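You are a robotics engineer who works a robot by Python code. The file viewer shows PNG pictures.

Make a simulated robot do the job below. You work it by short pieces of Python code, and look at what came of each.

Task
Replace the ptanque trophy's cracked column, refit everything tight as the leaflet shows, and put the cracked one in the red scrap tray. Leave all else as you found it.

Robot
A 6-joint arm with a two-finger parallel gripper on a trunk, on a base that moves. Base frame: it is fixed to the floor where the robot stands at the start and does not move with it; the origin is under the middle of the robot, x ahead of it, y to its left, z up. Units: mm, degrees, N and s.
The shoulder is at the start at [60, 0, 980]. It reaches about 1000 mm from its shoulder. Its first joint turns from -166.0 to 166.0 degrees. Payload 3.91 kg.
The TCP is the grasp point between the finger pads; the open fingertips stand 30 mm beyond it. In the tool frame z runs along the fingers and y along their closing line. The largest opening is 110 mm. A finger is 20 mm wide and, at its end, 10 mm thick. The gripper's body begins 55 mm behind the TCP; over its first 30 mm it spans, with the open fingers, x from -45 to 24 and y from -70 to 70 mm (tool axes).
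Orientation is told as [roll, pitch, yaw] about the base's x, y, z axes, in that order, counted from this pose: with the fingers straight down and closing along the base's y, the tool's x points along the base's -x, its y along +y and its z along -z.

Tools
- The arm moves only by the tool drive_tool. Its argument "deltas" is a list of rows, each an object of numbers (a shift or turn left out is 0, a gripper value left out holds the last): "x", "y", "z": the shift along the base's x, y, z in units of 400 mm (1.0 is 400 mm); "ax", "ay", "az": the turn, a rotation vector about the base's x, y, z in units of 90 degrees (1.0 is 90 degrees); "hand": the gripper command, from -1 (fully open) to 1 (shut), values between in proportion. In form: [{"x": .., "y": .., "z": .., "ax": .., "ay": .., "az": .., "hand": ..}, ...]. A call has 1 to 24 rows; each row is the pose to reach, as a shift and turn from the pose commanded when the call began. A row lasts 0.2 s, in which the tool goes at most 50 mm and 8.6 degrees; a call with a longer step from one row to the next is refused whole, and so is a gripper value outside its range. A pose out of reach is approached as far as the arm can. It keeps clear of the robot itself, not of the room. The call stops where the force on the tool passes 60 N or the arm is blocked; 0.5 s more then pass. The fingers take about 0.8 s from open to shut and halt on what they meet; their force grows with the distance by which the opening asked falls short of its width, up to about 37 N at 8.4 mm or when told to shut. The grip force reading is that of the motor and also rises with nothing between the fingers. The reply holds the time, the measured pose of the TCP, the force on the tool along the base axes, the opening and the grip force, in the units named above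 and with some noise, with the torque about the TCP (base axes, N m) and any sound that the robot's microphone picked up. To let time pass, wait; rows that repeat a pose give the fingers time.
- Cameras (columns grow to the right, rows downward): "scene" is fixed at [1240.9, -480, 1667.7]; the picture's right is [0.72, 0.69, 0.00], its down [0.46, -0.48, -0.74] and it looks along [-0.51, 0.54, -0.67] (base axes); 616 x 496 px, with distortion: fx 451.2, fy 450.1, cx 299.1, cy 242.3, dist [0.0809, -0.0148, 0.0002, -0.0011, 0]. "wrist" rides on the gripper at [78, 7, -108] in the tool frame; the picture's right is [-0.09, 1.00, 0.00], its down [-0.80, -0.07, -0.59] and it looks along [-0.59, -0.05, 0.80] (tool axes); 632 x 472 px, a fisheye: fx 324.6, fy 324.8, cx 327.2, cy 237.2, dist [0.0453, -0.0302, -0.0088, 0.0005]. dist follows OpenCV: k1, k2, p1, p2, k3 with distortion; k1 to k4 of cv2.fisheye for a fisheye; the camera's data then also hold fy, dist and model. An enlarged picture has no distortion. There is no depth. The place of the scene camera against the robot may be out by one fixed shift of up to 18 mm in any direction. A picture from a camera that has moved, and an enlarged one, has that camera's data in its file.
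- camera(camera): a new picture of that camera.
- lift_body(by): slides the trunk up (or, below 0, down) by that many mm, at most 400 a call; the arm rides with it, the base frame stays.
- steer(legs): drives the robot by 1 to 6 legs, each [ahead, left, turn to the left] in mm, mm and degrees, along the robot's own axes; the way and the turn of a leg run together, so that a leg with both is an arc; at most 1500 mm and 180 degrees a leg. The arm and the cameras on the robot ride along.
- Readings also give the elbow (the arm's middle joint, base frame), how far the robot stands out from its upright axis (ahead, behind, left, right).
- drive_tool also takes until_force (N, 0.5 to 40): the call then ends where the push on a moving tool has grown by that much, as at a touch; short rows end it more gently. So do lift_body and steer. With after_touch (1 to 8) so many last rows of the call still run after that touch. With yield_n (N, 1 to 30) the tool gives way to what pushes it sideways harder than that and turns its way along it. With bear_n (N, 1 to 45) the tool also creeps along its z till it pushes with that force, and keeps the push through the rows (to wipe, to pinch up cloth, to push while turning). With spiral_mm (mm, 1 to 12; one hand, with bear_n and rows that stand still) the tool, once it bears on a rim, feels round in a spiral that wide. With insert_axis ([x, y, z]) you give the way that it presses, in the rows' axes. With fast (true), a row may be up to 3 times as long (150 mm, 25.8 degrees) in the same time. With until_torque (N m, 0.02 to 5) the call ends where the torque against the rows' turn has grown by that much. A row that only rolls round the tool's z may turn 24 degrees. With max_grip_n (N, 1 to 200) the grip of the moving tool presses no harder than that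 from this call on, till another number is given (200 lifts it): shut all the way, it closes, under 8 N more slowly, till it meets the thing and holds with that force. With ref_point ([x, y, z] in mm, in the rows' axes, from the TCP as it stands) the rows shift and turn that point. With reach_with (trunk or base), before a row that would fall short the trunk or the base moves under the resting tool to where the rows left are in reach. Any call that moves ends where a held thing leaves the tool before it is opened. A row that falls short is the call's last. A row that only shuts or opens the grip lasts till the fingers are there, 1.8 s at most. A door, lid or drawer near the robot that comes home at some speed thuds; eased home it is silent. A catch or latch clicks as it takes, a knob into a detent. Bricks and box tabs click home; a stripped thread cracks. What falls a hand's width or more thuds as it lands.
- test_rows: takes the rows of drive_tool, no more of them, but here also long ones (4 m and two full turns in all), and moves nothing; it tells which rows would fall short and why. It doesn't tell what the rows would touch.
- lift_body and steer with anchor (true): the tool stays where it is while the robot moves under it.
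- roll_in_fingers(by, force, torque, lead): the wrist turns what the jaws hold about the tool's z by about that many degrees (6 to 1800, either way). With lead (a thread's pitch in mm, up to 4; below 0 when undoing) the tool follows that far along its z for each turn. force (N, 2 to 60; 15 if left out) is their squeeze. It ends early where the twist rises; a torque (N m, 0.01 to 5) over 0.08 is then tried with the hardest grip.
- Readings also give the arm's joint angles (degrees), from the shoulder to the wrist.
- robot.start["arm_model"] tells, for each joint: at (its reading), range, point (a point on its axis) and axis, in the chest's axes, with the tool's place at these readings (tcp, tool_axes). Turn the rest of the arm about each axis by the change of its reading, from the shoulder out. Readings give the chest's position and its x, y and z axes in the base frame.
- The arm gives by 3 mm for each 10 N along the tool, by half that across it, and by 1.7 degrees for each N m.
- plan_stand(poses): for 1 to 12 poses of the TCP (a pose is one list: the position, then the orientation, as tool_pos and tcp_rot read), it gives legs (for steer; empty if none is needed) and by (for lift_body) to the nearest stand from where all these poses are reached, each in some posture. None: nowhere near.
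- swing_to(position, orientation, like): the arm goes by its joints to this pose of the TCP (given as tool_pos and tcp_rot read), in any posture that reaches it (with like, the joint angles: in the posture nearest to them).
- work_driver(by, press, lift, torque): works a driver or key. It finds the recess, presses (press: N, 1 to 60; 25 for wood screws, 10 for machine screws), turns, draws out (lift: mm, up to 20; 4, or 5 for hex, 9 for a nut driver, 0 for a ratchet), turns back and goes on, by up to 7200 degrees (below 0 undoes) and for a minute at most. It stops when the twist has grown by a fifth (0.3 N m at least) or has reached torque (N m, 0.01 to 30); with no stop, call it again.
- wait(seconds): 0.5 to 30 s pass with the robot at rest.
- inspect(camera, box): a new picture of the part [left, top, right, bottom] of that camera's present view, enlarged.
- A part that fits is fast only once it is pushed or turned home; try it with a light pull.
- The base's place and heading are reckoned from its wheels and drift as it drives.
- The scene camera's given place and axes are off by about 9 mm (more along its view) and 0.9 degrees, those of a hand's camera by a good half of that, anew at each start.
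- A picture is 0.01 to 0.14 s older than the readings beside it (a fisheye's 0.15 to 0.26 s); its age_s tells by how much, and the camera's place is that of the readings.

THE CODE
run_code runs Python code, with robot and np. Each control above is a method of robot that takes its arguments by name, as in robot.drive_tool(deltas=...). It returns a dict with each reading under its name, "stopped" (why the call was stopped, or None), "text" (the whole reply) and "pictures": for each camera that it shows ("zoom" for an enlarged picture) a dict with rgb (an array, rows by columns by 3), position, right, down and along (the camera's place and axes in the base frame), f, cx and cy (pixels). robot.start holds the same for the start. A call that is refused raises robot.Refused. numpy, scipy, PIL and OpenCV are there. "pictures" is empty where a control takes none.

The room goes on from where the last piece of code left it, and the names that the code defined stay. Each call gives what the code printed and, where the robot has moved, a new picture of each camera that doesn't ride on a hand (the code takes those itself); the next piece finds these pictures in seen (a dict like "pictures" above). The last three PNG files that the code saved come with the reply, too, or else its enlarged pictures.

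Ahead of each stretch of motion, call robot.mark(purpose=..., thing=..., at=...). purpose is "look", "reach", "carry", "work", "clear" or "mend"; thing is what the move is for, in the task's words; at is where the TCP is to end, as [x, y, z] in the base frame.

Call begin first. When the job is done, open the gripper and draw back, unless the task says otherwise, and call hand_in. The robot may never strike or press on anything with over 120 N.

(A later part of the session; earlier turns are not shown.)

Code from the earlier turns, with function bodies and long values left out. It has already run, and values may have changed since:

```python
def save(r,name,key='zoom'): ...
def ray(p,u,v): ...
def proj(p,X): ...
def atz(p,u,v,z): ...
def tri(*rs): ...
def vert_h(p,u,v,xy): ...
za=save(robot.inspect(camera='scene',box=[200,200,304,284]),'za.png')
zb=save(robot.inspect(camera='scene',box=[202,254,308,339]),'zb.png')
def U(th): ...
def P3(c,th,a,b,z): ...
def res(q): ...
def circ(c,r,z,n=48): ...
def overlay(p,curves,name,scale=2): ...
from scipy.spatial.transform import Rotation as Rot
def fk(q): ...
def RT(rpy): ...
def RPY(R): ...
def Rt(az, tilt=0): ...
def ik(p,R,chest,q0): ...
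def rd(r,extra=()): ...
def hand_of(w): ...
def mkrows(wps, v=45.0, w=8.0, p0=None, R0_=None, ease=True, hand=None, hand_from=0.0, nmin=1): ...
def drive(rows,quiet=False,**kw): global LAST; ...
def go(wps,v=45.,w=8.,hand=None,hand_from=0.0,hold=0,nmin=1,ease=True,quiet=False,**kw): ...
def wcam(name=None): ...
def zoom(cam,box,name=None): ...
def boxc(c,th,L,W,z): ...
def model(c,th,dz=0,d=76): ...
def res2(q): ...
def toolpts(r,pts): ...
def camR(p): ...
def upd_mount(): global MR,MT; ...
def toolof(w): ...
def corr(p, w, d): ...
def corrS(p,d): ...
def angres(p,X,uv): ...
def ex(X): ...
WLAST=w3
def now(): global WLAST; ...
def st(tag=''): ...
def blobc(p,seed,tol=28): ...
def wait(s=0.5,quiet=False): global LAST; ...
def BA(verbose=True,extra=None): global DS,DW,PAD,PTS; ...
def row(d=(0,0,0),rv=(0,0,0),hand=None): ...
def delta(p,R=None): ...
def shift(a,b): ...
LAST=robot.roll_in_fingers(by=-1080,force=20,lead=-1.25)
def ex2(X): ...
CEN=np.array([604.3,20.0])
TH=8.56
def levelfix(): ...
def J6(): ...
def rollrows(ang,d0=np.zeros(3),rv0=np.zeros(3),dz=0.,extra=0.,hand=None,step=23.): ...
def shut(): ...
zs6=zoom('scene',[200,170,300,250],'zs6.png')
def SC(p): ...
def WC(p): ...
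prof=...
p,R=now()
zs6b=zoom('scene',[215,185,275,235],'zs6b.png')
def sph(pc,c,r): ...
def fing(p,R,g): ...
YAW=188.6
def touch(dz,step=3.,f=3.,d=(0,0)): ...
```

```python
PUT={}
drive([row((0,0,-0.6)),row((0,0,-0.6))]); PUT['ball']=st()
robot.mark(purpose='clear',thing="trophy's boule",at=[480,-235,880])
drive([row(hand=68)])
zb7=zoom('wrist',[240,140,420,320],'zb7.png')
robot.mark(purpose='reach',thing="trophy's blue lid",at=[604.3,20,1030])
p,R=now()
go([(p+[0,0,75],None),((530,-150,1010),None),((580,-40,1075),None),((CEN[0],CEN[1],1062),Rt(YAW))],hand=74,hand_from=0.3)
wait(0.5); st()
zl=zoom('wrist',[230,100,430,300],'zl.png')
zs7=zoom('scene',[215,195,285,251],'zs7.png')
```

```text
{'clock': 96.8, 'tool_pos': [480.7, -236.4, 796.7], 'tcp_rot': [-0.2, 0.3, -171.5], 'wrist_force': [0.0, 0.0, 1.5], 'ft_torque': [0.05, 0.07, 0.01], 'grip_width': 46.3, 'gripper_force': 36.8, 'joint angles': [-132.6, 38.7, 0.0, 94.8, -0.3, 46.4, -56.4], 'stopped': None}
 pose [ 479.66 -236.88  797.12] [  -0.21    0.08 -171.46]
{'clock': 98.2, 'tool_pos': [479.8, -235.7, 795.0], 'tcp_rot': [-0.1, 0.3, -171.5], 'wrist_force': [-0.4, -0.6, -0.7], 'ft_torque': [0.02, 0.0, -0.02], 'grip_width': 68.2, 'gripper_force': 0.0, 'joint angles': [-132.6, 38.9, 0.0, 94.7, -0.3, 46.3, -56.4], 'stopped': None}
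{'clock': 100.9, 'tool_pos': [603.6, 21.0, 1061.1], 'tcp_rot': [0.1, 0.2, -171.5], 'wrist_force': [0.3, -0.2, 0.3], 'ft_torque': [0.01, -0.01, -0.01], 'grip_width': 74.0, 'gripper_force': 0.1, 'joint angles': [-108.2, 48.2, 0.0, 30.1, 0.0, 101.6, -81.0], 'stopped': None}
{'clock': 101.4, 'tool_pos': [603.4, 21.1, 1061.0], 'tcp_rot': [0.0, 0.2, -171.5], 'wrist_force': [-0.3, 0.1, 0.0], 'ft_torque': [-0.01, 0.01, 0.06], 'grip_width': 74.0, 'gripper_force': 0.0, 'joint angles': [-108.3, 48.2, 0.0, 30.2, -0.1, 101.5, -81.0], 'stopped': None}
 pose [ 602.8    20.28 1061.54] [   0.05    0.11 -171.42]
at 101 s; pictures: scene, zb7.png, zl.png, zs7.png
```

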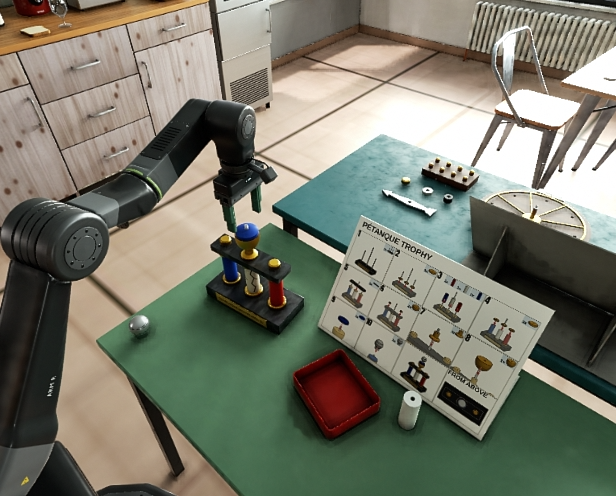

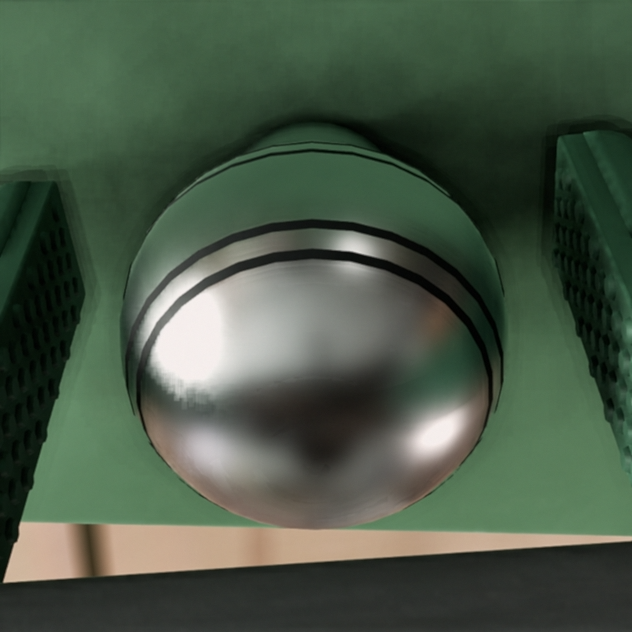

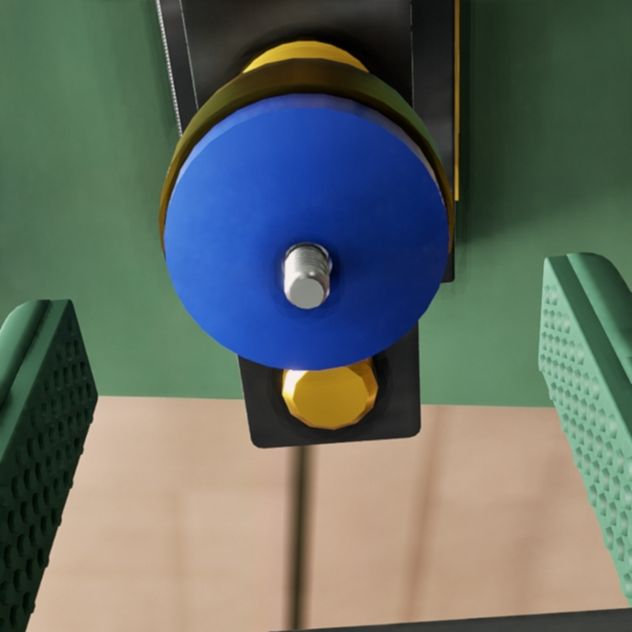

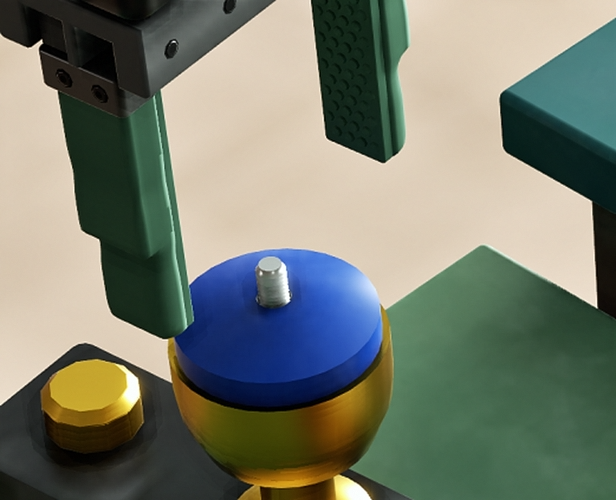

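```python
w7=WLAST
X,e=tri(ray(WC(zl),306,292),ray(SC(zs7),270,265)); print(X,e)
print(vert_h(WC(zl),306,292,CEN))
p,R=now()
overlay(SC(zs7),fing(p,R,75.5)+[circ(CEN,27,1003.5),circ(CEN,27,997.5),circ(CEN,29.5,996.5),circ(CEN,2.8,1020)],'ov.png')
overlay(WC(zl),fing(p,R,75.5)+[circ(CEN,27,1003.5),circ(CEN,27,997.5),circ(CEN,29.5,996.5),circ(CEN,2.8,1020),circ(CEN,4.6,1008.5)],'ov2.png')
```

```text
[ 603.15   21.08 1018.  ] [0.2, 0.2]
(array([ 604.23,   21.21, 1019.78]), np.float64(1.211784633860431))
at 101 s; pictures: ov.png, ov2.png
```

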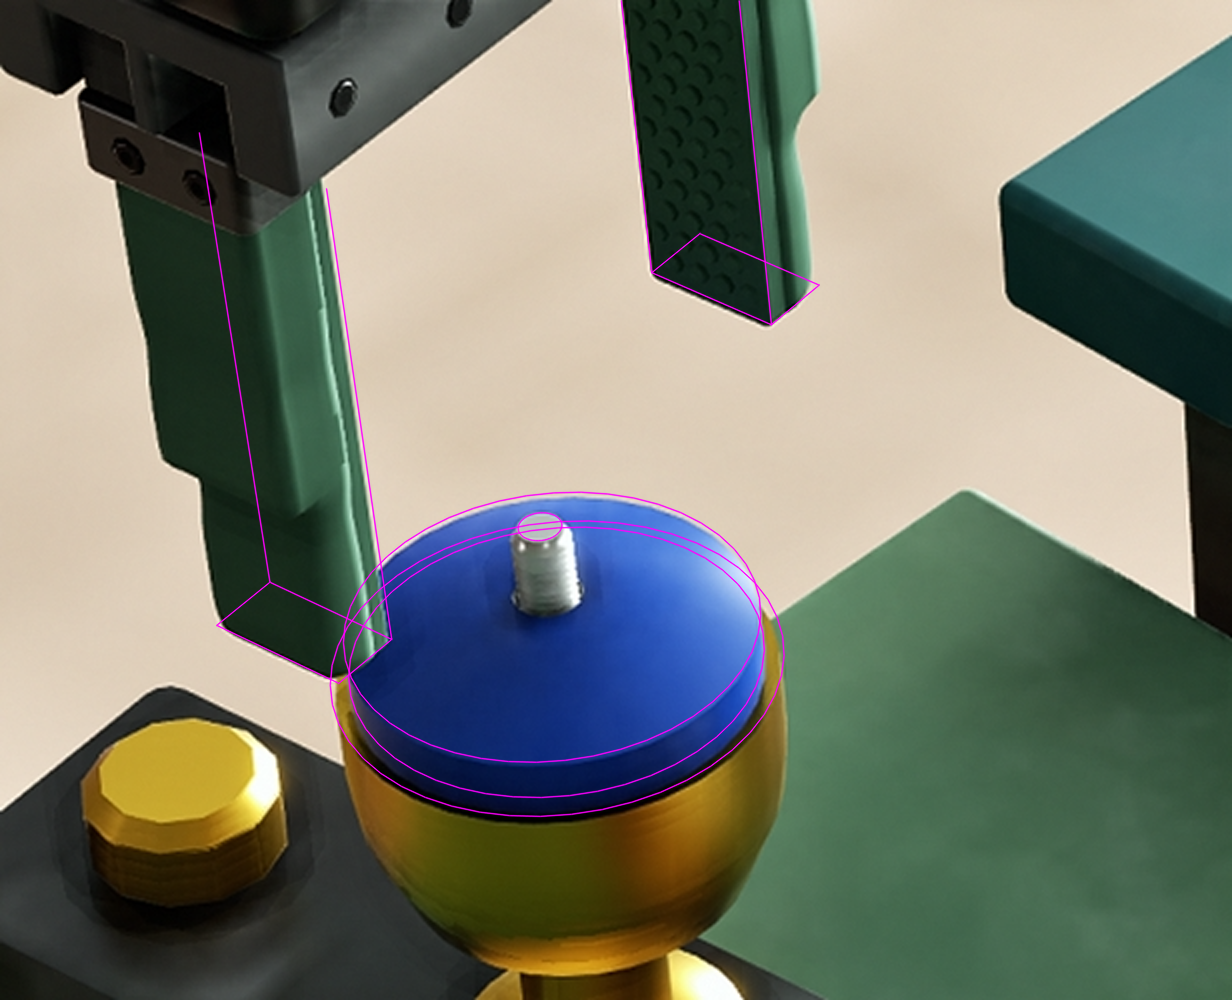

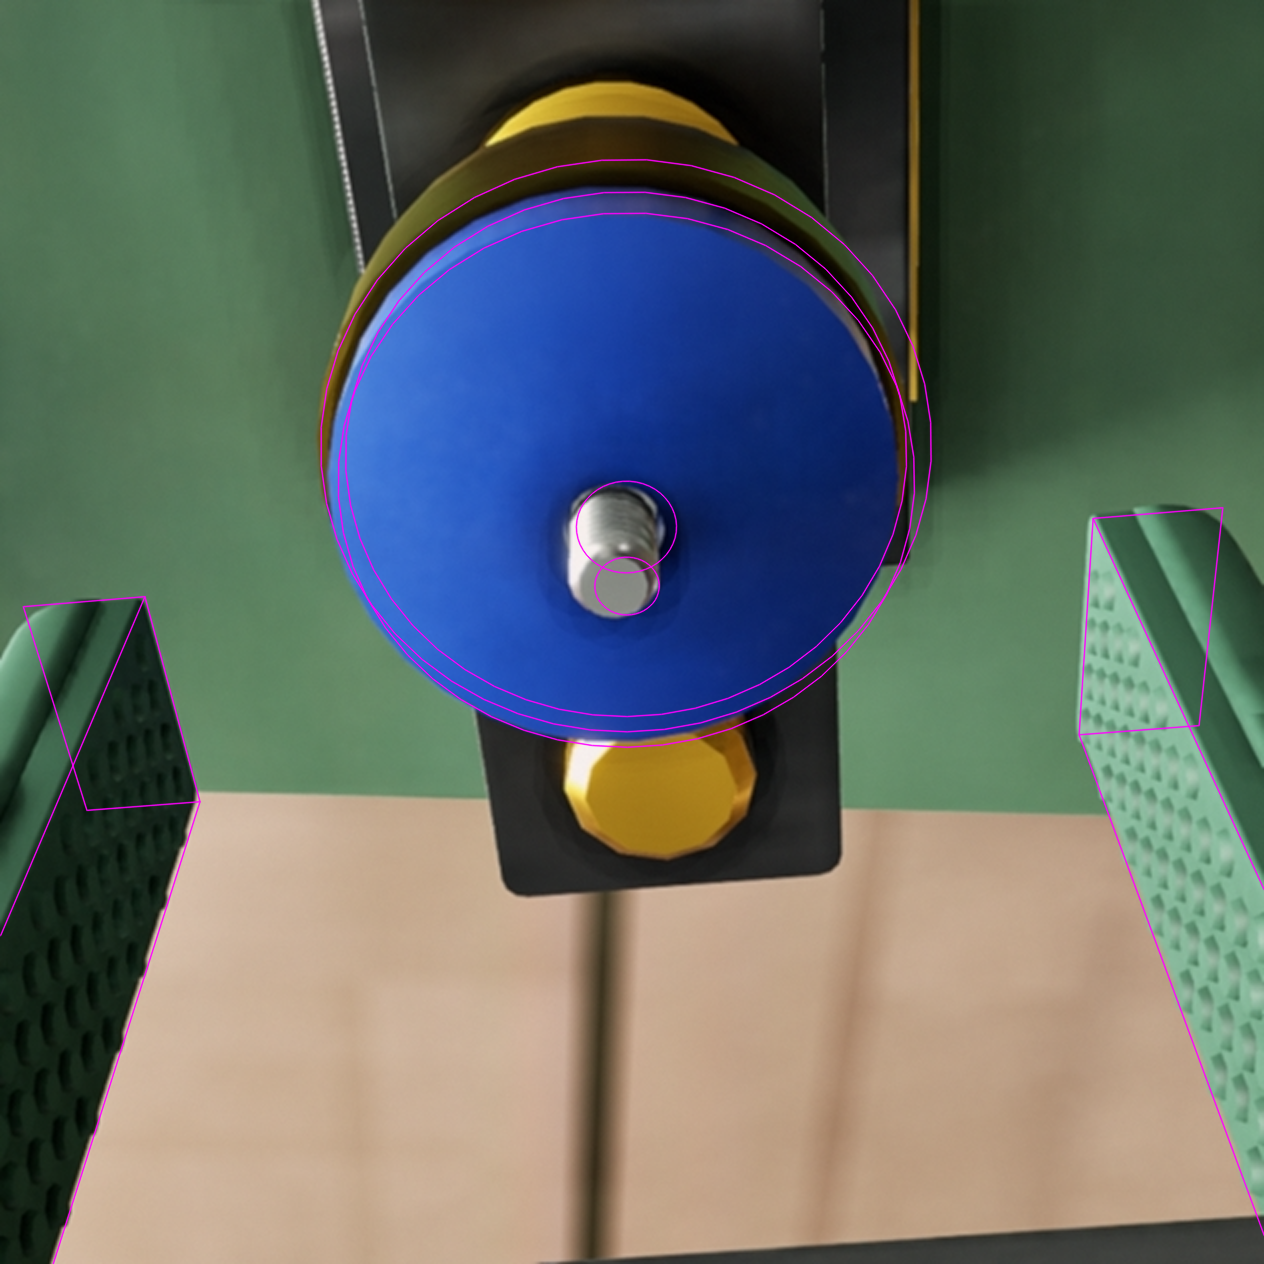

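```python
def settle(pt,R=None,tol=0.6,hand=None):
    d,rv=delta(pt,R)
    if np.abs(d).max()>tol or np.abs(rv).max()>0.35:
        drive([row(d,rv,hand)]*2,quiet=True); st('settled')
CEN=np.array([604.1,21.0])
go([((CEN[0],CEN[1],1027.3),Rt(YAW))],v=18,hand=66,hold=1); st()
settle((CEN[0],CEN[1],1027.3),Rt(YAW))
drive([row(hand=0)],max_grip_n=15); wait(0.5); print(LAST['mean force']); GRIP={}; GRIP['lid']=st()
zl2=zoom('wrist',[240,110,420,290],'zl2.png')
zs8=zoom('scene',[215,200,285,256],'zs8.png')
```

```text
{'clock': 102.3, 'tool_pos': [604.9, 21.5, 1027.2], 'tcp_rot': [0.1, 0.3, -171.5], 'wrist_force': [-0.2, -0.8, 0.0], 'ft_torque': [0.01, 0.0, 0.01], 'grip_width': 66.1, 'gripper_force': 0.0, 'joint angles': [-108.2, 48.2, 0.0, 35.6, -0.1, 96.2, -81.1], 'stopped': None}
 pose [ 603.08   20.39 1026.47] [   0.13    0.08 -171.33]
settled pose [ 604.06   20.82 1028.02] [  -0.22   -0.15 -171.35]
{'clock': 104.3, 'tool_pos': [605.8, 21.0, 1028.7], 'tcp_rot': [-0.2, 0.0, -171.5], 'wrist_force': [-0.3, -0.2, 1.4], 'ft_torque': [-0.05, -0.02, 0.02], 'grip_width': 54.7, 'gripper_force': 13.7, 'joint angles': [-107.9, 48.1, 0.0, 35.7, 0.0, 96.0, -81.3], 'stopped': None}
{'clock': 104.8, 'tool_pos': [605.7, 21.2, 1028.7], 'tcp_rot': [-0.1, 0.0, -171.5], 'wrist_force': [0.7, -0.4, 2.0], 'ft_torque': [-0.05, -0.07, -0.02], 'grip_width': 54.7, 'gripper_force': 13.6, 'joint angles': [-108.0, 48.1, 0.0, 35.6, 0.0, 96.0, -81.3], 'stopped': None}
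[0.41, -0.37, 1.35]
 pose [ 604.9    19.   1028.55] [  -0.09   -0.03 -171.41]
at 105 s; pictures: scene, zl2.png, zs8.png
```

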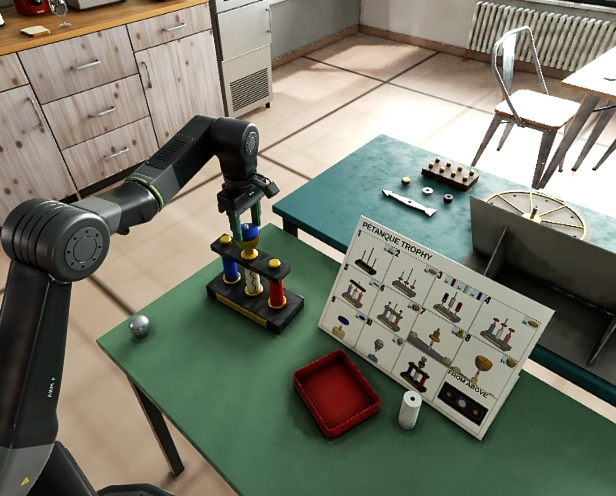

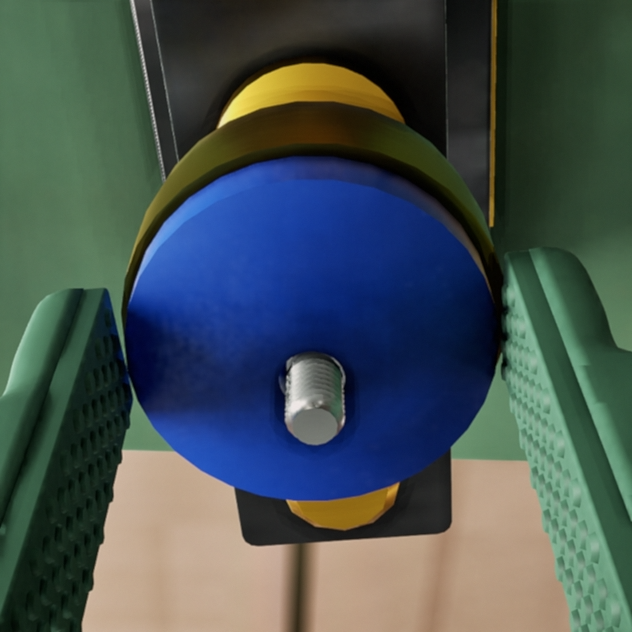

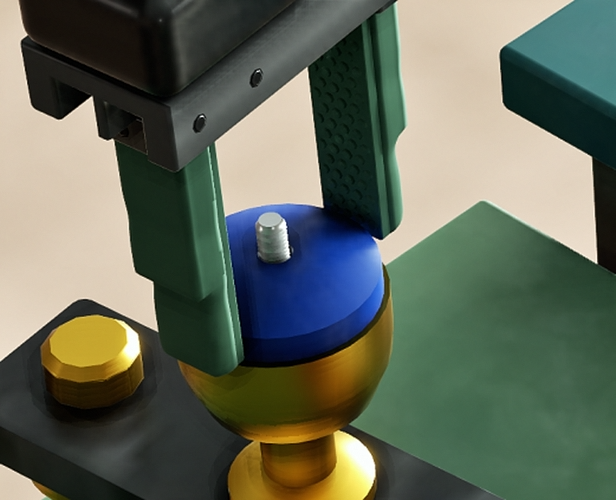

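```python
CMD=[np.array([604.9,20.8,1028.3]),Rt(YAW)]
def meas():
    p,R=now(); q=np.array(LAST['tool_pos']); return (p+q)/2, Rot.from_matrix([R,RT(LAST['tcp_rot'])]).mean().as_matrix()
def cur(): return CMD[0].copy(),CMD[1].copy()
def drive(rows,quiet=False,free=True,**kw):
    global LAST
    r=robot.drive_tool(deltas=rows,**kw); LAST=r
    l=rows[-1]; d=np.array([l.get(k,0) for k in 'xyz'])*400; rv=np.array([l.get(k,0) for k in('ax','ay','az')])*90
    pm,Rm=meas()
    if r['stopped'] is None and 'bear_n' not in kw and 'yield_n' not in kw:
        CMD[0]=CMD[0]+d; CMD[1]=Rot.from_rotvec(rv,degrees=True).as_matrix()@CMD[1]
        if free and np.linalg.norm(r['wrist_force'])<2.5 and np.linalg.norm(d)>5:
            CMD[0]=CMD[0]+0.2*(pm-CMD[0]); CMD[1]=Rot.from_rotvec(0.2*Rot.from_matrix(Rm@CMD[1].T).as_rotvec()).as_matrix()@CMD[1]
    elif 'bear_n' not in kw and 'yield_n' not in kw and np.linalg.norm(d[:2])<0.01*abs(d[2])+1e-6 and np.linalg.norm(rv)<1e-6:
        CMD[0][2]=pm[2]
    else:
        CMD[0]=pm; CMD[1]=Rm
    if not quiet: print('t',r['clock'],'pos',pm,'cmd',CMD[0],'rpy',RPY(Rm),'F',r.get('mean force',r['wrist_force']),'T',r['ft_torque'],'w',r['grip_width'],'J',r['joint angles'],'|',r['stopped'])
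    return r
def wait(s=0.5,quiet=False):
    global LAST
    LAST=r=robot.wait(seconds=s); pm,Rm=meas()
    if not quiet: print('wait pos',pm,'F',r.get('mean force'),'T',r['ft_torque'],'w',r['grip_width'])
    return r
def delta(p,R=None):
    p0,R0_=cur(); rv=np.zeros(3) if R is None else Rot.from_matrix(R@R0_.T).as_rotvec(degrees=True)
    return np.array(p,float)-p0,rv
GRIP['lid']=cur()
robot.mark(purpose='carry',thing="trophy's blue lid (set aside on the table)",at=[560,-240,792])
drive([row((0,0,z)) for z in (2,6,12,19,27,36)],until_force=6)
wait(0.5)
zl3=zoom('wrist',[240,110,420,290],'zl3.png')
zs9=zoom('scene',[215,190,285,246],'zs9.png')
```

```text
t 106.8 pos [ 605.75   21.47 1065.13] cmd [ 605.07   20.93 1064.47] rpy [  -0.18   -0.09 -171.48] F [-0.1, 0.2, -0.4] T [-0.01, -0.02, -0.01] w 54.7 J [-107.9, 48.1, 0.0, 29.7, 0.0, 101.8, -81.3] | None
wait pos [ 605.66   21.55 1064.83] F [0.12, -0.49, 0.27] T [0.04, -0.04, 0.0] w 54.7
at 107 s; pictures: scene, zl3.png, zs9.png
```

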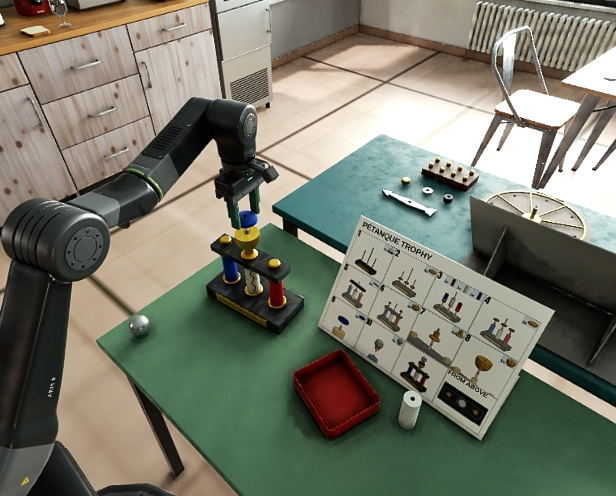

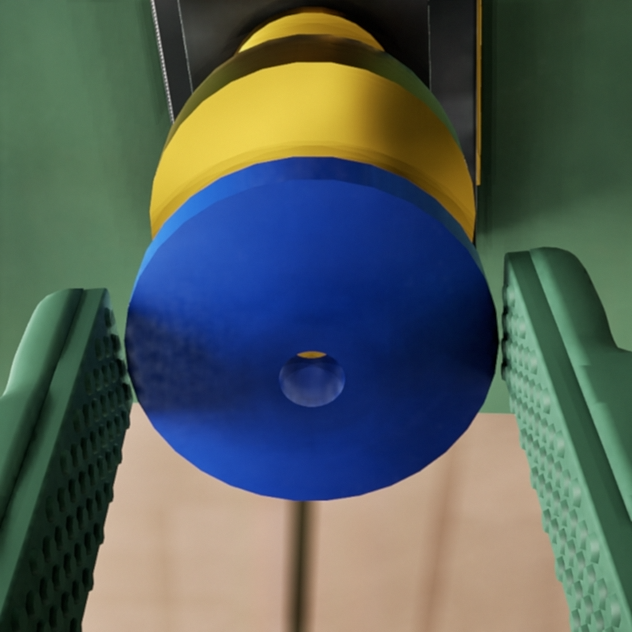

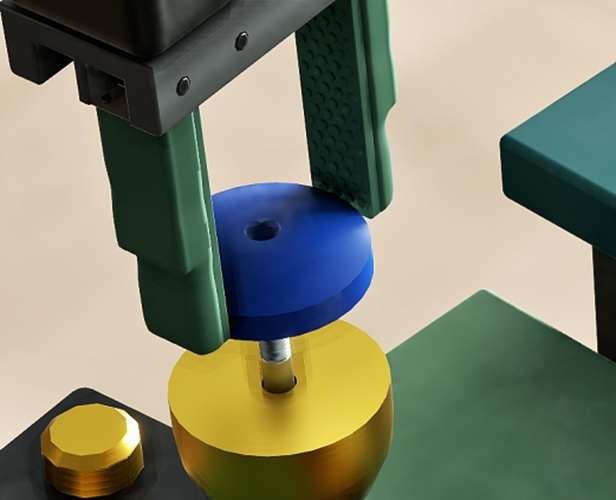

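```python
REF={'lid':zl3}
go([((598,-45,1062),None),((578,-150,990),None),((562,-232,860),None),((560,-240,830),None),((560,-240,802),None)])
touch(-16,step=2.5,f=2.5)
zl4=zoom('wrist',[240,110,420,290],'zl4.png')
```

```text
t 110.0 pos [ 561.17 -240.99  800.88] cmd [ 560.23 -240.2   801.78] rpy [  -0.24   -0.1  -171.45] F [0.7, -1.4, -0.9] T [0.01, -0.01, 0.0] w 54.7 J [-124.5, 34.5, 0.0, 102.4, 0.0, 42.8, -64.7] | None
t 111.5 pos [ 560.63 -240.12  793.28] cmd [ 560.23 -240.2   793.28] rpy [  -0.19   -0.05 -171.42] F [0.6, 1.1, -0.7] T [0.01, 0.0, 0.05] w 54.7 J [-124.5, 35.5, 0.0, 102.4, 0.0, 41.8, -64.7] | stopped in row 5: the force on the tool changed by as much as was asked; the commanded pose now lies on the row's line, as far along as the tool got
at 112 s; pictures: scene, zl4.png
```

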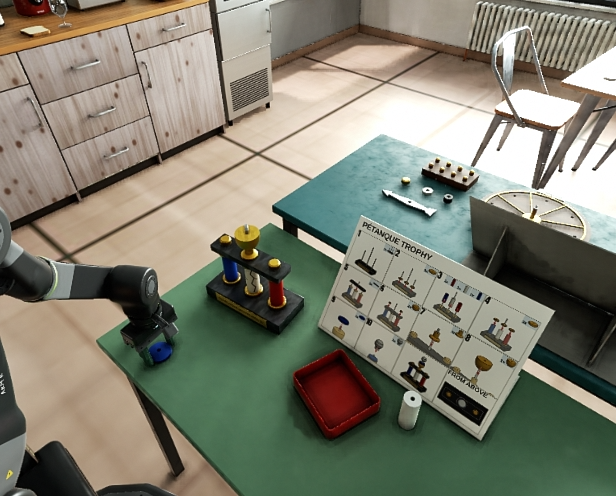

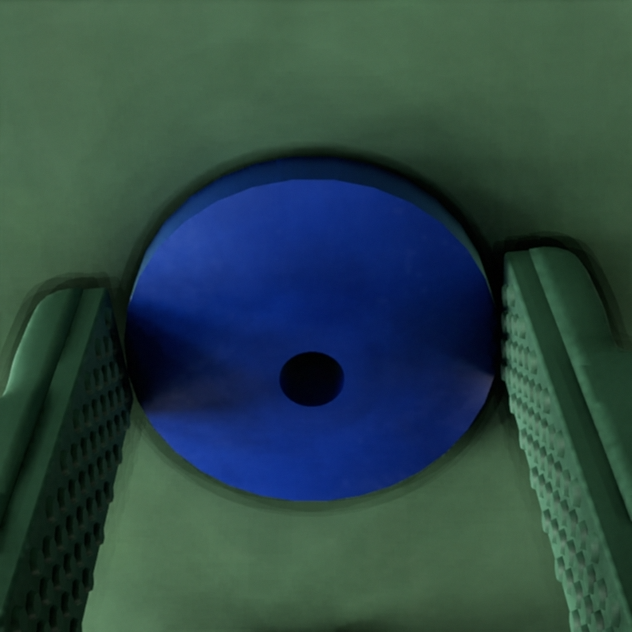

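```python
PUT['lid']=cur(); PUT['ball']=(np.array([480.1,-236.3,796.9]),Rt(YAW))
robot.mark(purpose='clear',thing="trophy's blue lid",at=[560,-240,850])
drive([row((0,0,-0.3),hand=72)],quiet=True)
robot.mark(purpose='reach',thing="trophy's cup",at=[604.3,20.8,1003])
p,R=cur()
CEN=np.array([604.4,20.8])
go([(p+[0,0,50],None),((578,-150,990),None),((598,-45,1068),None),((CEN[0],CEN[1],1062),Rt(YAW)),((CEN[0],CEN[1],1030),None),((CEN[0],CEN[1],1003),None)],hand=78)
wait(0.5,True)
zc=zoom('wrist',[230,120,430,320],'zc.png')
print(vert_h(WC(zc),306,292,CEN))
```

```text
t 115.2 pos [ 605.82   22.73 1003.89] cmd [ 604.68   21.19 1003.18] rpy [   0.02    0.09 -171.44] F [0.6, 0.2, -0.9] T [0.02, 0.03, 0.01] w 77.9 J [-107.9, 48.7, 0.0, 38.3, 0.0, 92.8, -81.3] | None
(array([604.2 ,  24.47, 980.57]), np.float64(3.6777060779715183))
at 116 s; pictures: scene, zc.png
```

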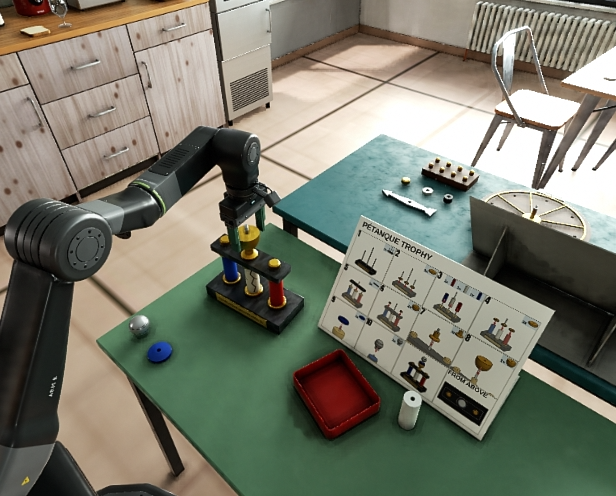

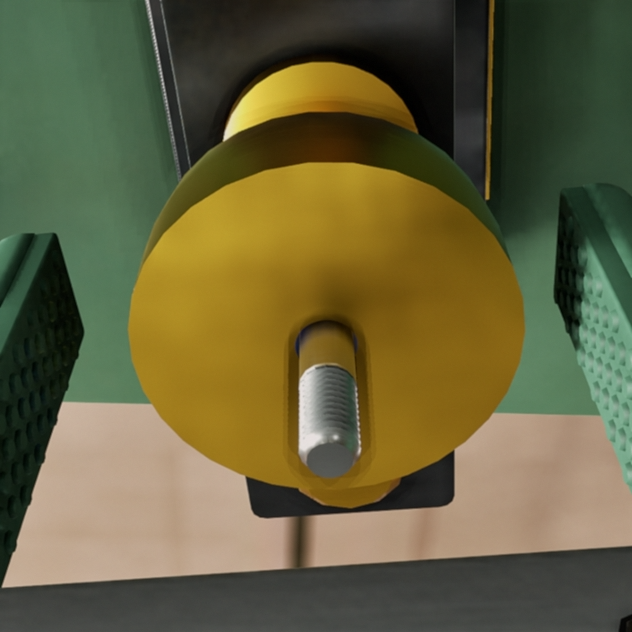

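```python
def off(pic,uv,z):
    p,R=now(); X=atz(WC(pic),uv[0],uv[1],z+(p[2]-meas()[0][2])); return X[:2]-p[:2]
o=off(zc,(328,458),1019.5); print(o, off(zc,(327,345),995.5), 'rod by meas',meas()[0][:2]+o)
d=np.r_[o*0.8,0]
drive([row(d,hand=68),row(d,hand=68)],quiet=True)
drive([row(hand=0)],max_grip_n=20,quiet=True); wait(0.5); GRIP['cup']=cur()
zc2=zoom('wrist',[230,120,430,320],'zc2.png')
```

```text
[-1.01 -2.02] [-0.49 -2.23] rod by meas [604.7  20.7]
wait pos [ 604.46   20.14 1005.03] F [0.72, -0.57, 2.06] T [-0.03, 0.01, -0.02] w 59.5
at 118 s; pictures: scene, zc2.png
```

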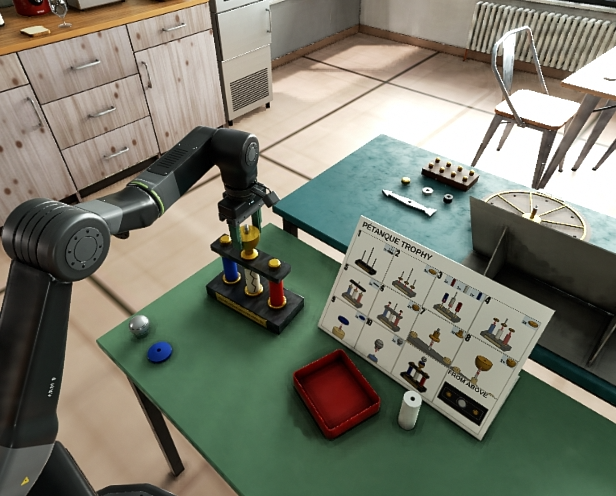

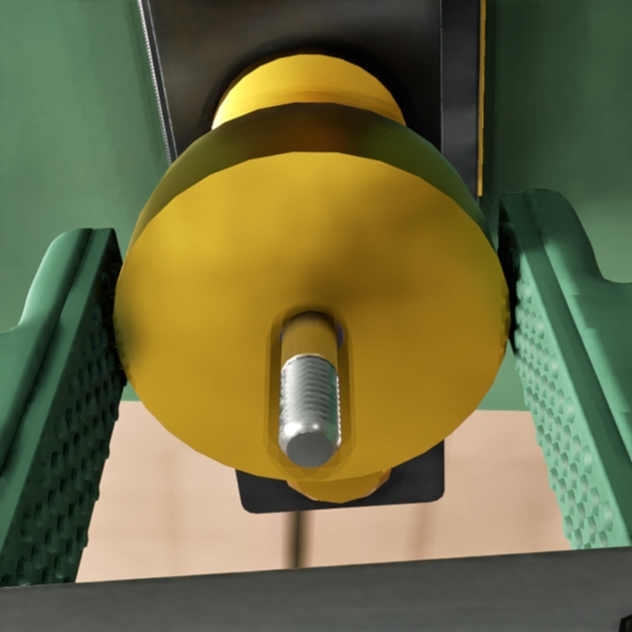

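```python
robot.mark(purpose='carry',thing="trophy's cup (set aside on the table)",at=[640,-240,812])
def lift(h,f=7):
    zs=[2,6]+list(np.linspace(6,h,max(2,int(np.ceil((h-6)/10))+1))[1:])
    return drive([row((0,0,z)) for z in zs],until_force=f)
lift(82); wait(0.5)
REF['cup']=zoom('wrist',[230,120,430,320],'zc3.png')
zs10=zoom('scene',[200,180,310,270],'zs10.png')
```

```text
t 122.4 pos [ 604.28   19.68 1086.39] cmd [ 603.95   19.59 1085.42] rpy [  -0.11    0.02 -171.47] F [1.3, 1.1, -0.6] T [0.0, -0.01, -0.01] w 59.5 J [-108.1, 48.6, 0.0, 25.5, -0.1, 105.7, -81.1] | None
wait pos [ 604.28   19.58 1086.34] F [0.03, -0.32, -1.23] T [0.04, 0.01, 0.01] w 59.5
at 123 s; pictures: scene, zc3.png, zs10.png
```

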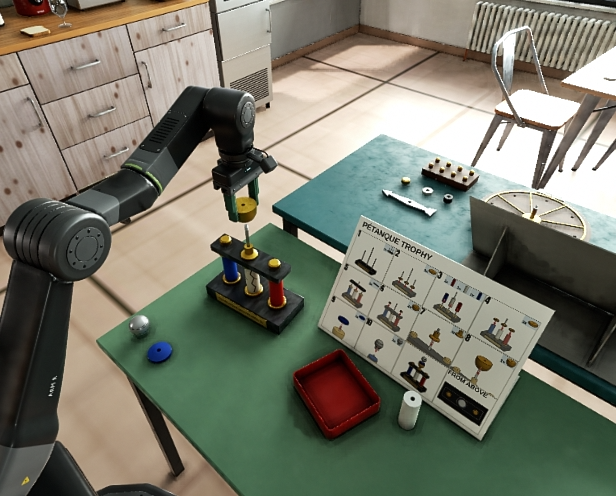

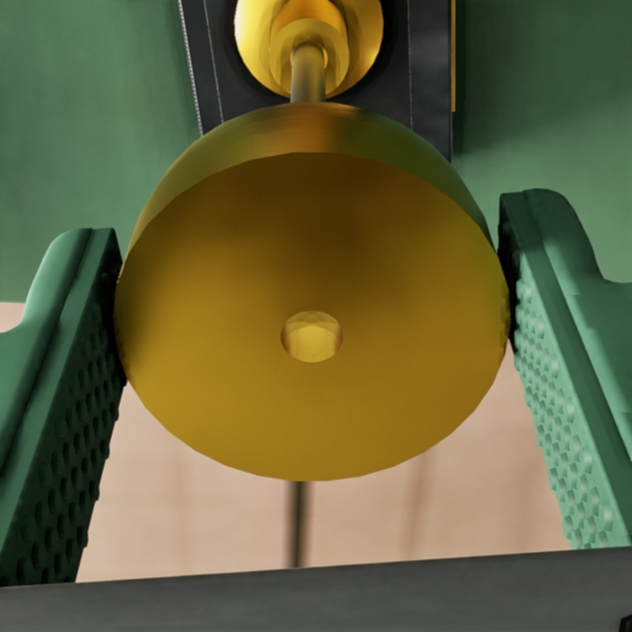

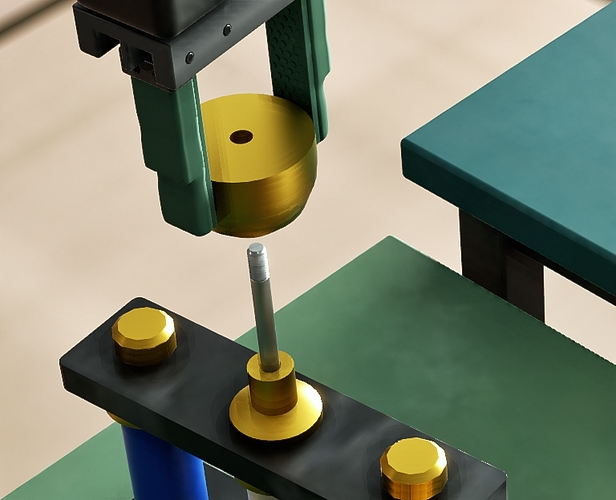

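```python
for n,q in dict(rodtop=(255,248),stemtop=(270,365),neckbase=(274,398),flange=(276,410)).items(): print(n,vert_h(SC(zs10),*q,CEN))
zst=vert_h(SC(zs10),270,365,CEN)[0][2]
zc_=759+(1005-zst); print('cup contact z',zc_)
go([((608,-45,1083),None),((622,-150,1010),None),((638,-232,880),None),((640,-240,850),None),((640,-240,zc_+12),None)])
touch(-20,step=2.5,f=2.5)
zs11=zoom('scene',[140,320,230,400],'zs11.png')
```

```text
rodtop (array([ 603.76,   19.96, 1019.22]), np.float64(1.0577152471849858))
stemtop (array([603.82,  20.04, 954.47]), np.float64(0.9551296669534214))
neckbase (array([603.78,  19.98, 935.22]), np.float64(1.0226619619439046))
flange (array([603.91,  20.15, 928.07]), np.float64(0.814833464798731))
cup contact z 809.5300348073241
t 125.4 pos [ 641.55 -240.33  823.  ] cmd [ 640.31 -240.07  821.82] rpy [  -0.08   -0.02 -171.47] F [0.7, 0.9, -1.2] T [0.0, 0.0, 0.03] w 59.5 J [-114.3, 29.5, 0.0, 105.9, -0.1, 44.4, -74.9] | None
t 127.3 pos [ 641.02 -239.42  809.87] cmd [ 640.31 -240.07  809.87] rpy [  -0.11    0.07 -171.46] F [0.1, 0.0, -0.4] T [0.01, -0.01, 0.05] w 59.5 J [-114.5, 31.1, 0.0, 106.2, -0.1, 42.5, -74.7] | stopped in row 7: the force on the tool changed by as much as was asked; the commanded pose now lies on the row's line, as far along as the tool got
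at 127 s; pictures: scene, zs11.png
```

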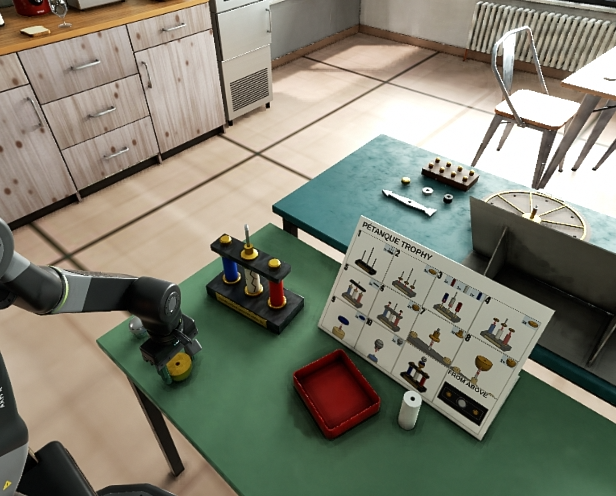

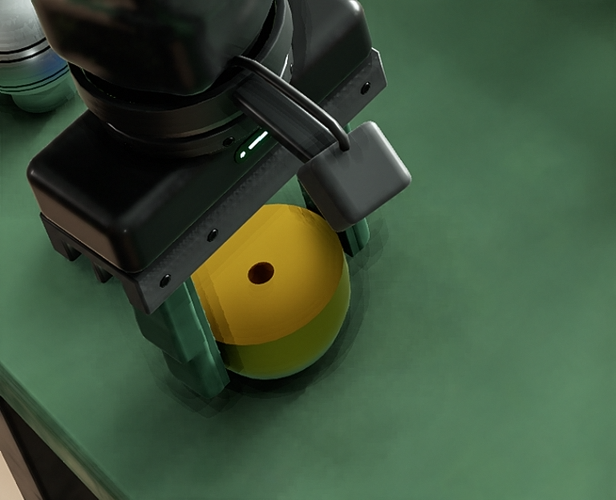

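```python
PUT['cup']=cur()
robot.mark(purpose='clear',thing="trophy's cup",at=[640,-240,880])
drive([row((0,0,-0.5)),row((0,0,-0.5),hand=78),row((0,0,-0.5),hand=78),row((0,0,-0.5),hand=78)],quiet=True)
robot.mark(purpose='reach',thing="trophy's stem",at=[604.3,20.5,971.5])
p,R=cur()
CEN=np.array([604.3,20.3])
go([(p+[0,0,65],None),((622,-150,1000),None),((608,-45,1068),None),((CEN[0],CEN[1],1062),Rt(YAW)),((CEN[0],CEN[1],1030),None),((CEN[0],CEN[1],985),None)],hand=42,hand_from=0.35)
wait(0.5,True)
zt=zoom('wrist',[230,120,430,320],'zt.png')
```

```text
t 131.4 pos [604.77  20.2  985.58] cmd [604.39  20.28 985.12] rpy [   0.03   -0.4  -171.46] F [0.4, -0.9, 0.5] T [-0.01, -0.02, -0.02] w 43.1 J [-107.9, 48.7, 0.0, 41.3, 0.4, 89.9, -81.4] | None
at 132 s; pictures: scene, zt.png
```

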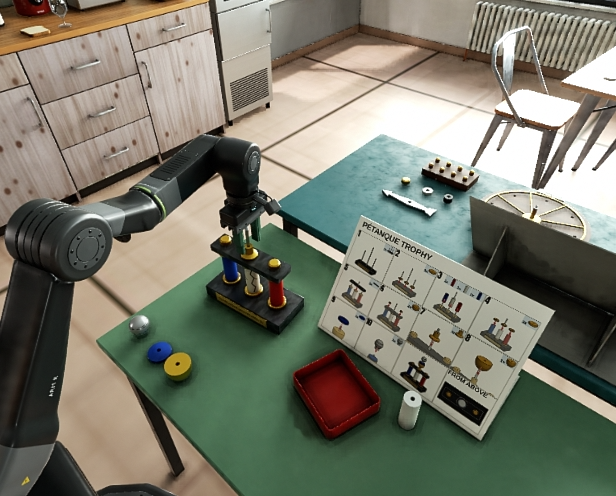

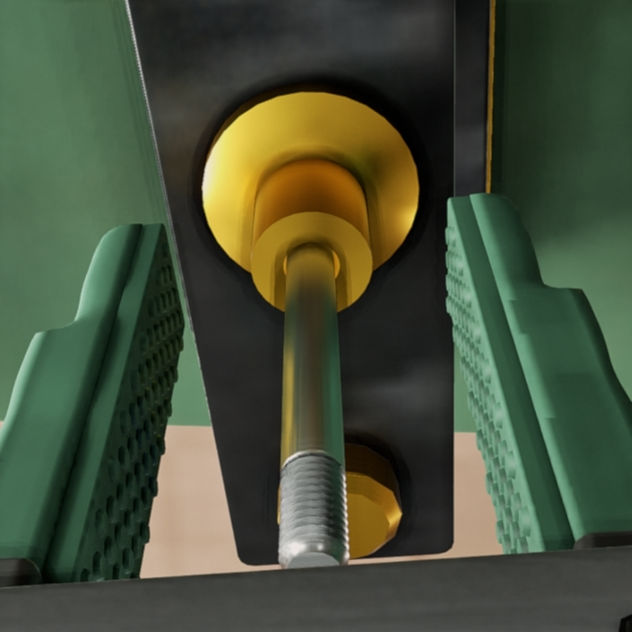

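```python
o=off(zt,(312,266),954.5); print(o,'rod by meas',meas()[0][:2]+o)
d=np.r_[o*0.8,971.8-meas()[0][2]]
drive([row(d*k,hand=32) for k in (.35,.7,1)],until_force=4)
drive([row(hand=0)],max_grip_n=20,quiet=True); wait(0.5); GRIP['stem']=cur()
zt2=zoom('wrist',[230,120,430,320],'zt2.png')
```

```text
[-0.81 -0.23] rod by meas [603.68  20.26]
t 132.8 pos [604.15  20.04 971.32] cmd [603.83  20.08 971.21] rpy [  -0.13   -0.38 -171.44] F [0.9, -0.6, 0.0] T [0.0, -0.01, -0.01] w 32.3 J [-108.0, 48.9, 0.0, 43.1, 0.4, 87.7, -81.3] | None
wait pos [604.02  20.13 971.81] F [-0.06, 0.02, 0.1] T [-0.01, -0.01, 0.01] w 19.5
at 134 s; pictures: scene, zt2.png
```

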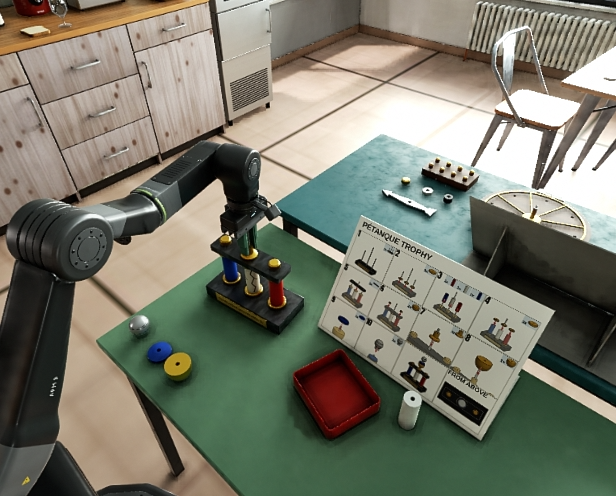

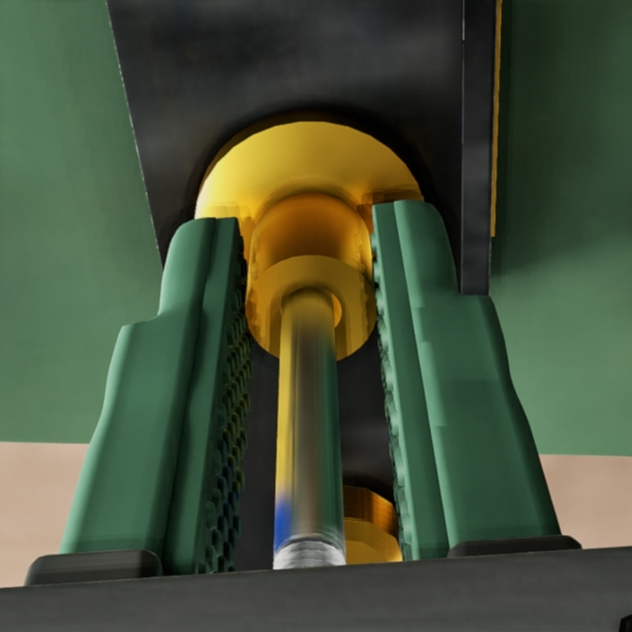

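```python
robot.mark(purpose='carry',thing="trophy's stem (set aside on the table)",at=[720,-240,806])
r=lift(108)
assert r['stopped'] is None
wait(0.5)
REF['stem']=zoom('wrist',[230,120,430,320],'zt3.png')
wst=WLAST; ztop=zoom('wrist',[210,0,450,240],'ztop.png')
zs12=zoom('scene',[200,200,304,284],'zs12.png')
```

```text
t 139.4 pos [ 604.03   19.77 1079.45] cmd [ 603.87   20.02 1079.26] rpy [   0.15   -0.31 -171.34] F [0.7, 0.0, -0.8] T [-0.02, -0.01, 0.0] w 19.5 J [-108.1, 48.5, 0.0, 26.8, 0.3, 104.7, -81.2] | None
wait pos [ 604.02   19.74 1079.55] F [-0.17, 0.12, -0.47] T [0.02, 0.02, 0.03] w 19.5
at 140 s; pictures: scene, zt3.png, ztop.png, zs12.png
```

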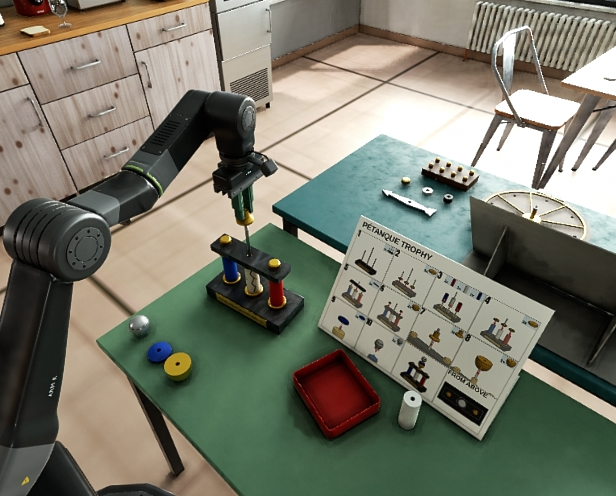

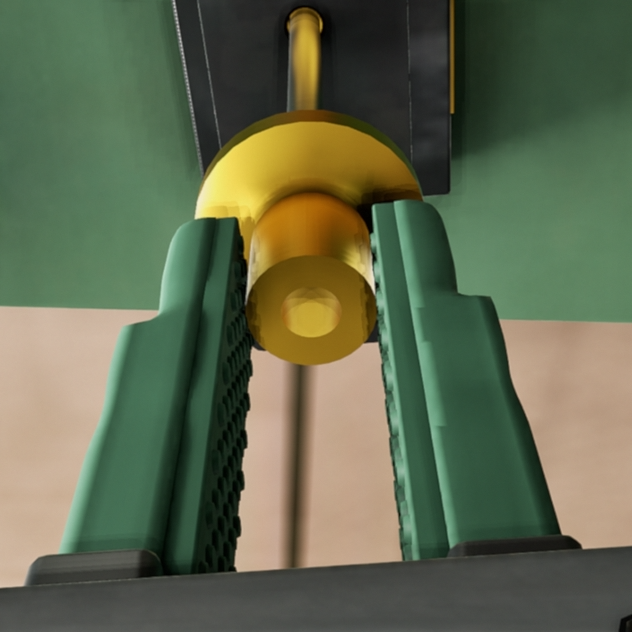

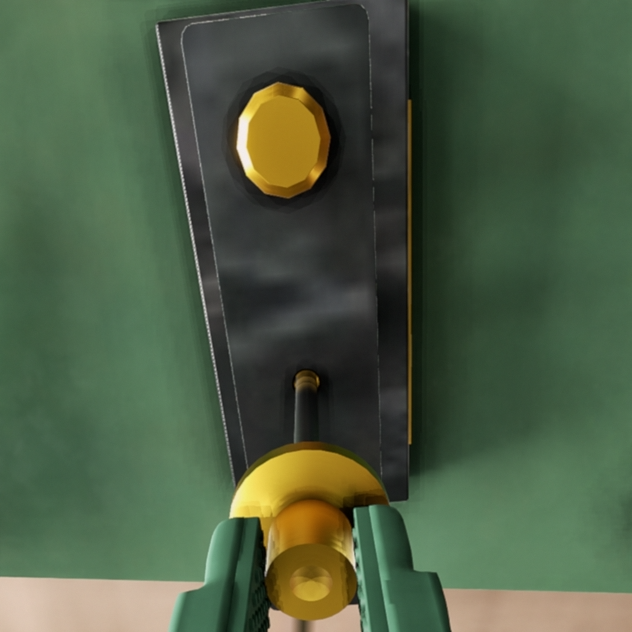

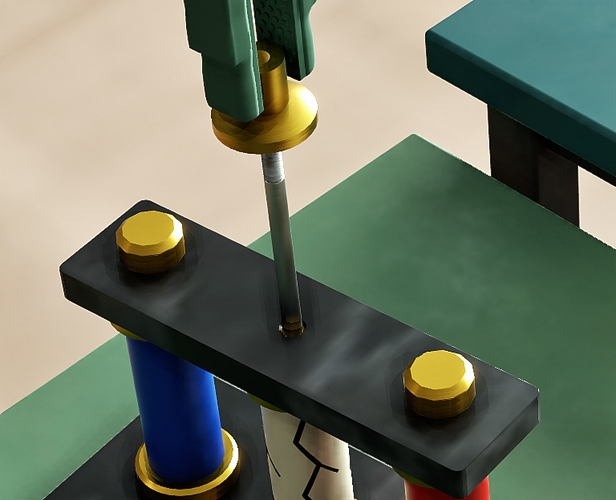

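```python
print('plate top',vert_h(SC(zs12),291,330,CEN))
print('nutR',atz(WC(ztop),283,139,941), 'hole',atz(WC(ztop),306,381,924.5))
go([((618,-45,1077),None),((665,-150,1000),None),((714,-232,875),None),((720,-240,845),None),((720,-240,817),None)])
touch(-20,step=2.5,f=2.5)
```

```text
plate top (array([603.67,  19.46, 923.1 ]), np.float64(1.0535877358356422))
nutR [678.84  32.16 941.  ] hole [604.71  21.14 924.5 ]
t 142.6 pos [ 721.93 -241.39  817.04] cmd [ 720.39 -240.28  817.01] rpy [   0.03   -0.29 -171.35] F [-0.4, 0.6, 0.0] T [-0.02, 0.02, 0.01] w 19.5 J [-102.8, 29.2, 0.0, 108.0, 0.4, 42.8, -86.9] | None
t 144.3 pos [ 720.7  -240.98  806.92] cmd [ 720.39 -240.28  806.92] rpy [   0.09   -0.32 -171.34] F [0.1, 0.4, -0.8] T [0.02, -0.01, 0.04] w 19.5 J [-102.8, 30.7, 0.0, 108.1, 0.5, 41.3, -86.8] | stopped in row 6: the force on the tool changed by as much as was asked; the commanded pose now lies on the row's line, as far along as the tool got
at 144 s; pictures: scene
```

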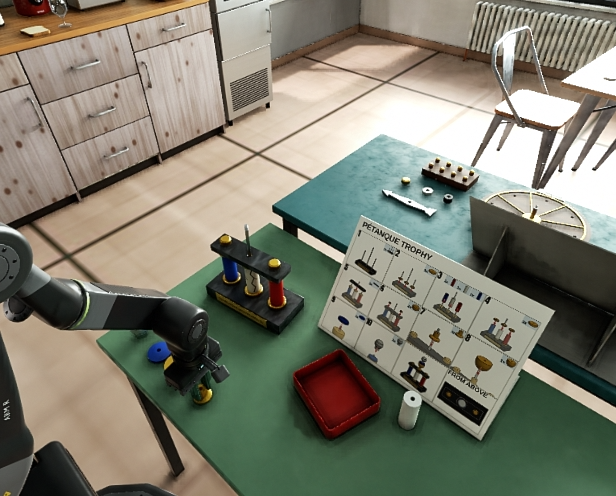

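```python
PUT['stem']=cur()
robot.mark(purpose='clear',thing="trophy's stem",at=[720,-240,860])
drive([row((0,0,-0.5)),row((0,0,-0.5),hand=44),row((0,0,-0.5),hand=44),row((0,0,-0.5),hand=44)],quiet=True)
NUT={'R':P3(CEN,TH,75,0,0)[:2],'L':P3(CEN,TH,-75,0,0)[:2]}; print(NUT)
robot.mark(purpose='reach',thing="trophy's nut over the red column",at=[NUT['R'][0],NUT['R'][1],956.5])
def path_rows(wps,yaws,v=42.,w=18.,hand=None,hand_from=0.):
    # translation along waypoints with a roll about the vertical (yaws: turn so far at each waypoint, degrees)
    p0,_=cur(); P=[p0]+[np.array(a,float) for a in wps]; Y=[0.]+list(yaws)
    seg=[max(np.linalg.norm(P[i+1]-P[i])/v,abs(Y[i+1]-Y[i])/w,1e-6) for i in range(len(wps))]
    cum=np.r_[0,np.cumsum(seg)]; n=int(np.ceil(cum[-1]+1)); wts=np.ones(n); wts[0]=.6; wts[-1]=.45
    s=np.cumsum(wts)/wts.sum()*cum[-1]
    return [row([np.interp(x,cum,[q[i] for q in P])-p0[i] for i in range(3)],(0,0,np.interp(x,cum,Y)),hand if (k+1)/n>hand_from else None) for k,x in enumerate(s)]
p,R=cur()
rows=path_rows([p+[0,0,45],(705,-150,960),(688,-40,1010),(NUT['R'][0],NUT['R'][1],1005),(NUT['R'][0],NUT['R'][1],985)],[0,-85,-180,-242,-242])
print(len(rows),robot.test_rows(deltas=rows)['text'])
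try: drive(rows)
except robot.Refused as e: print('refused',e)
```

```text
{'R': array([678.46,  31.46]), 'L': array([530.14,   9.14])}
16 every row is in reach
refused row 2 steps farther than a row can; nothing moved
at 146 s; pictures: scene
```

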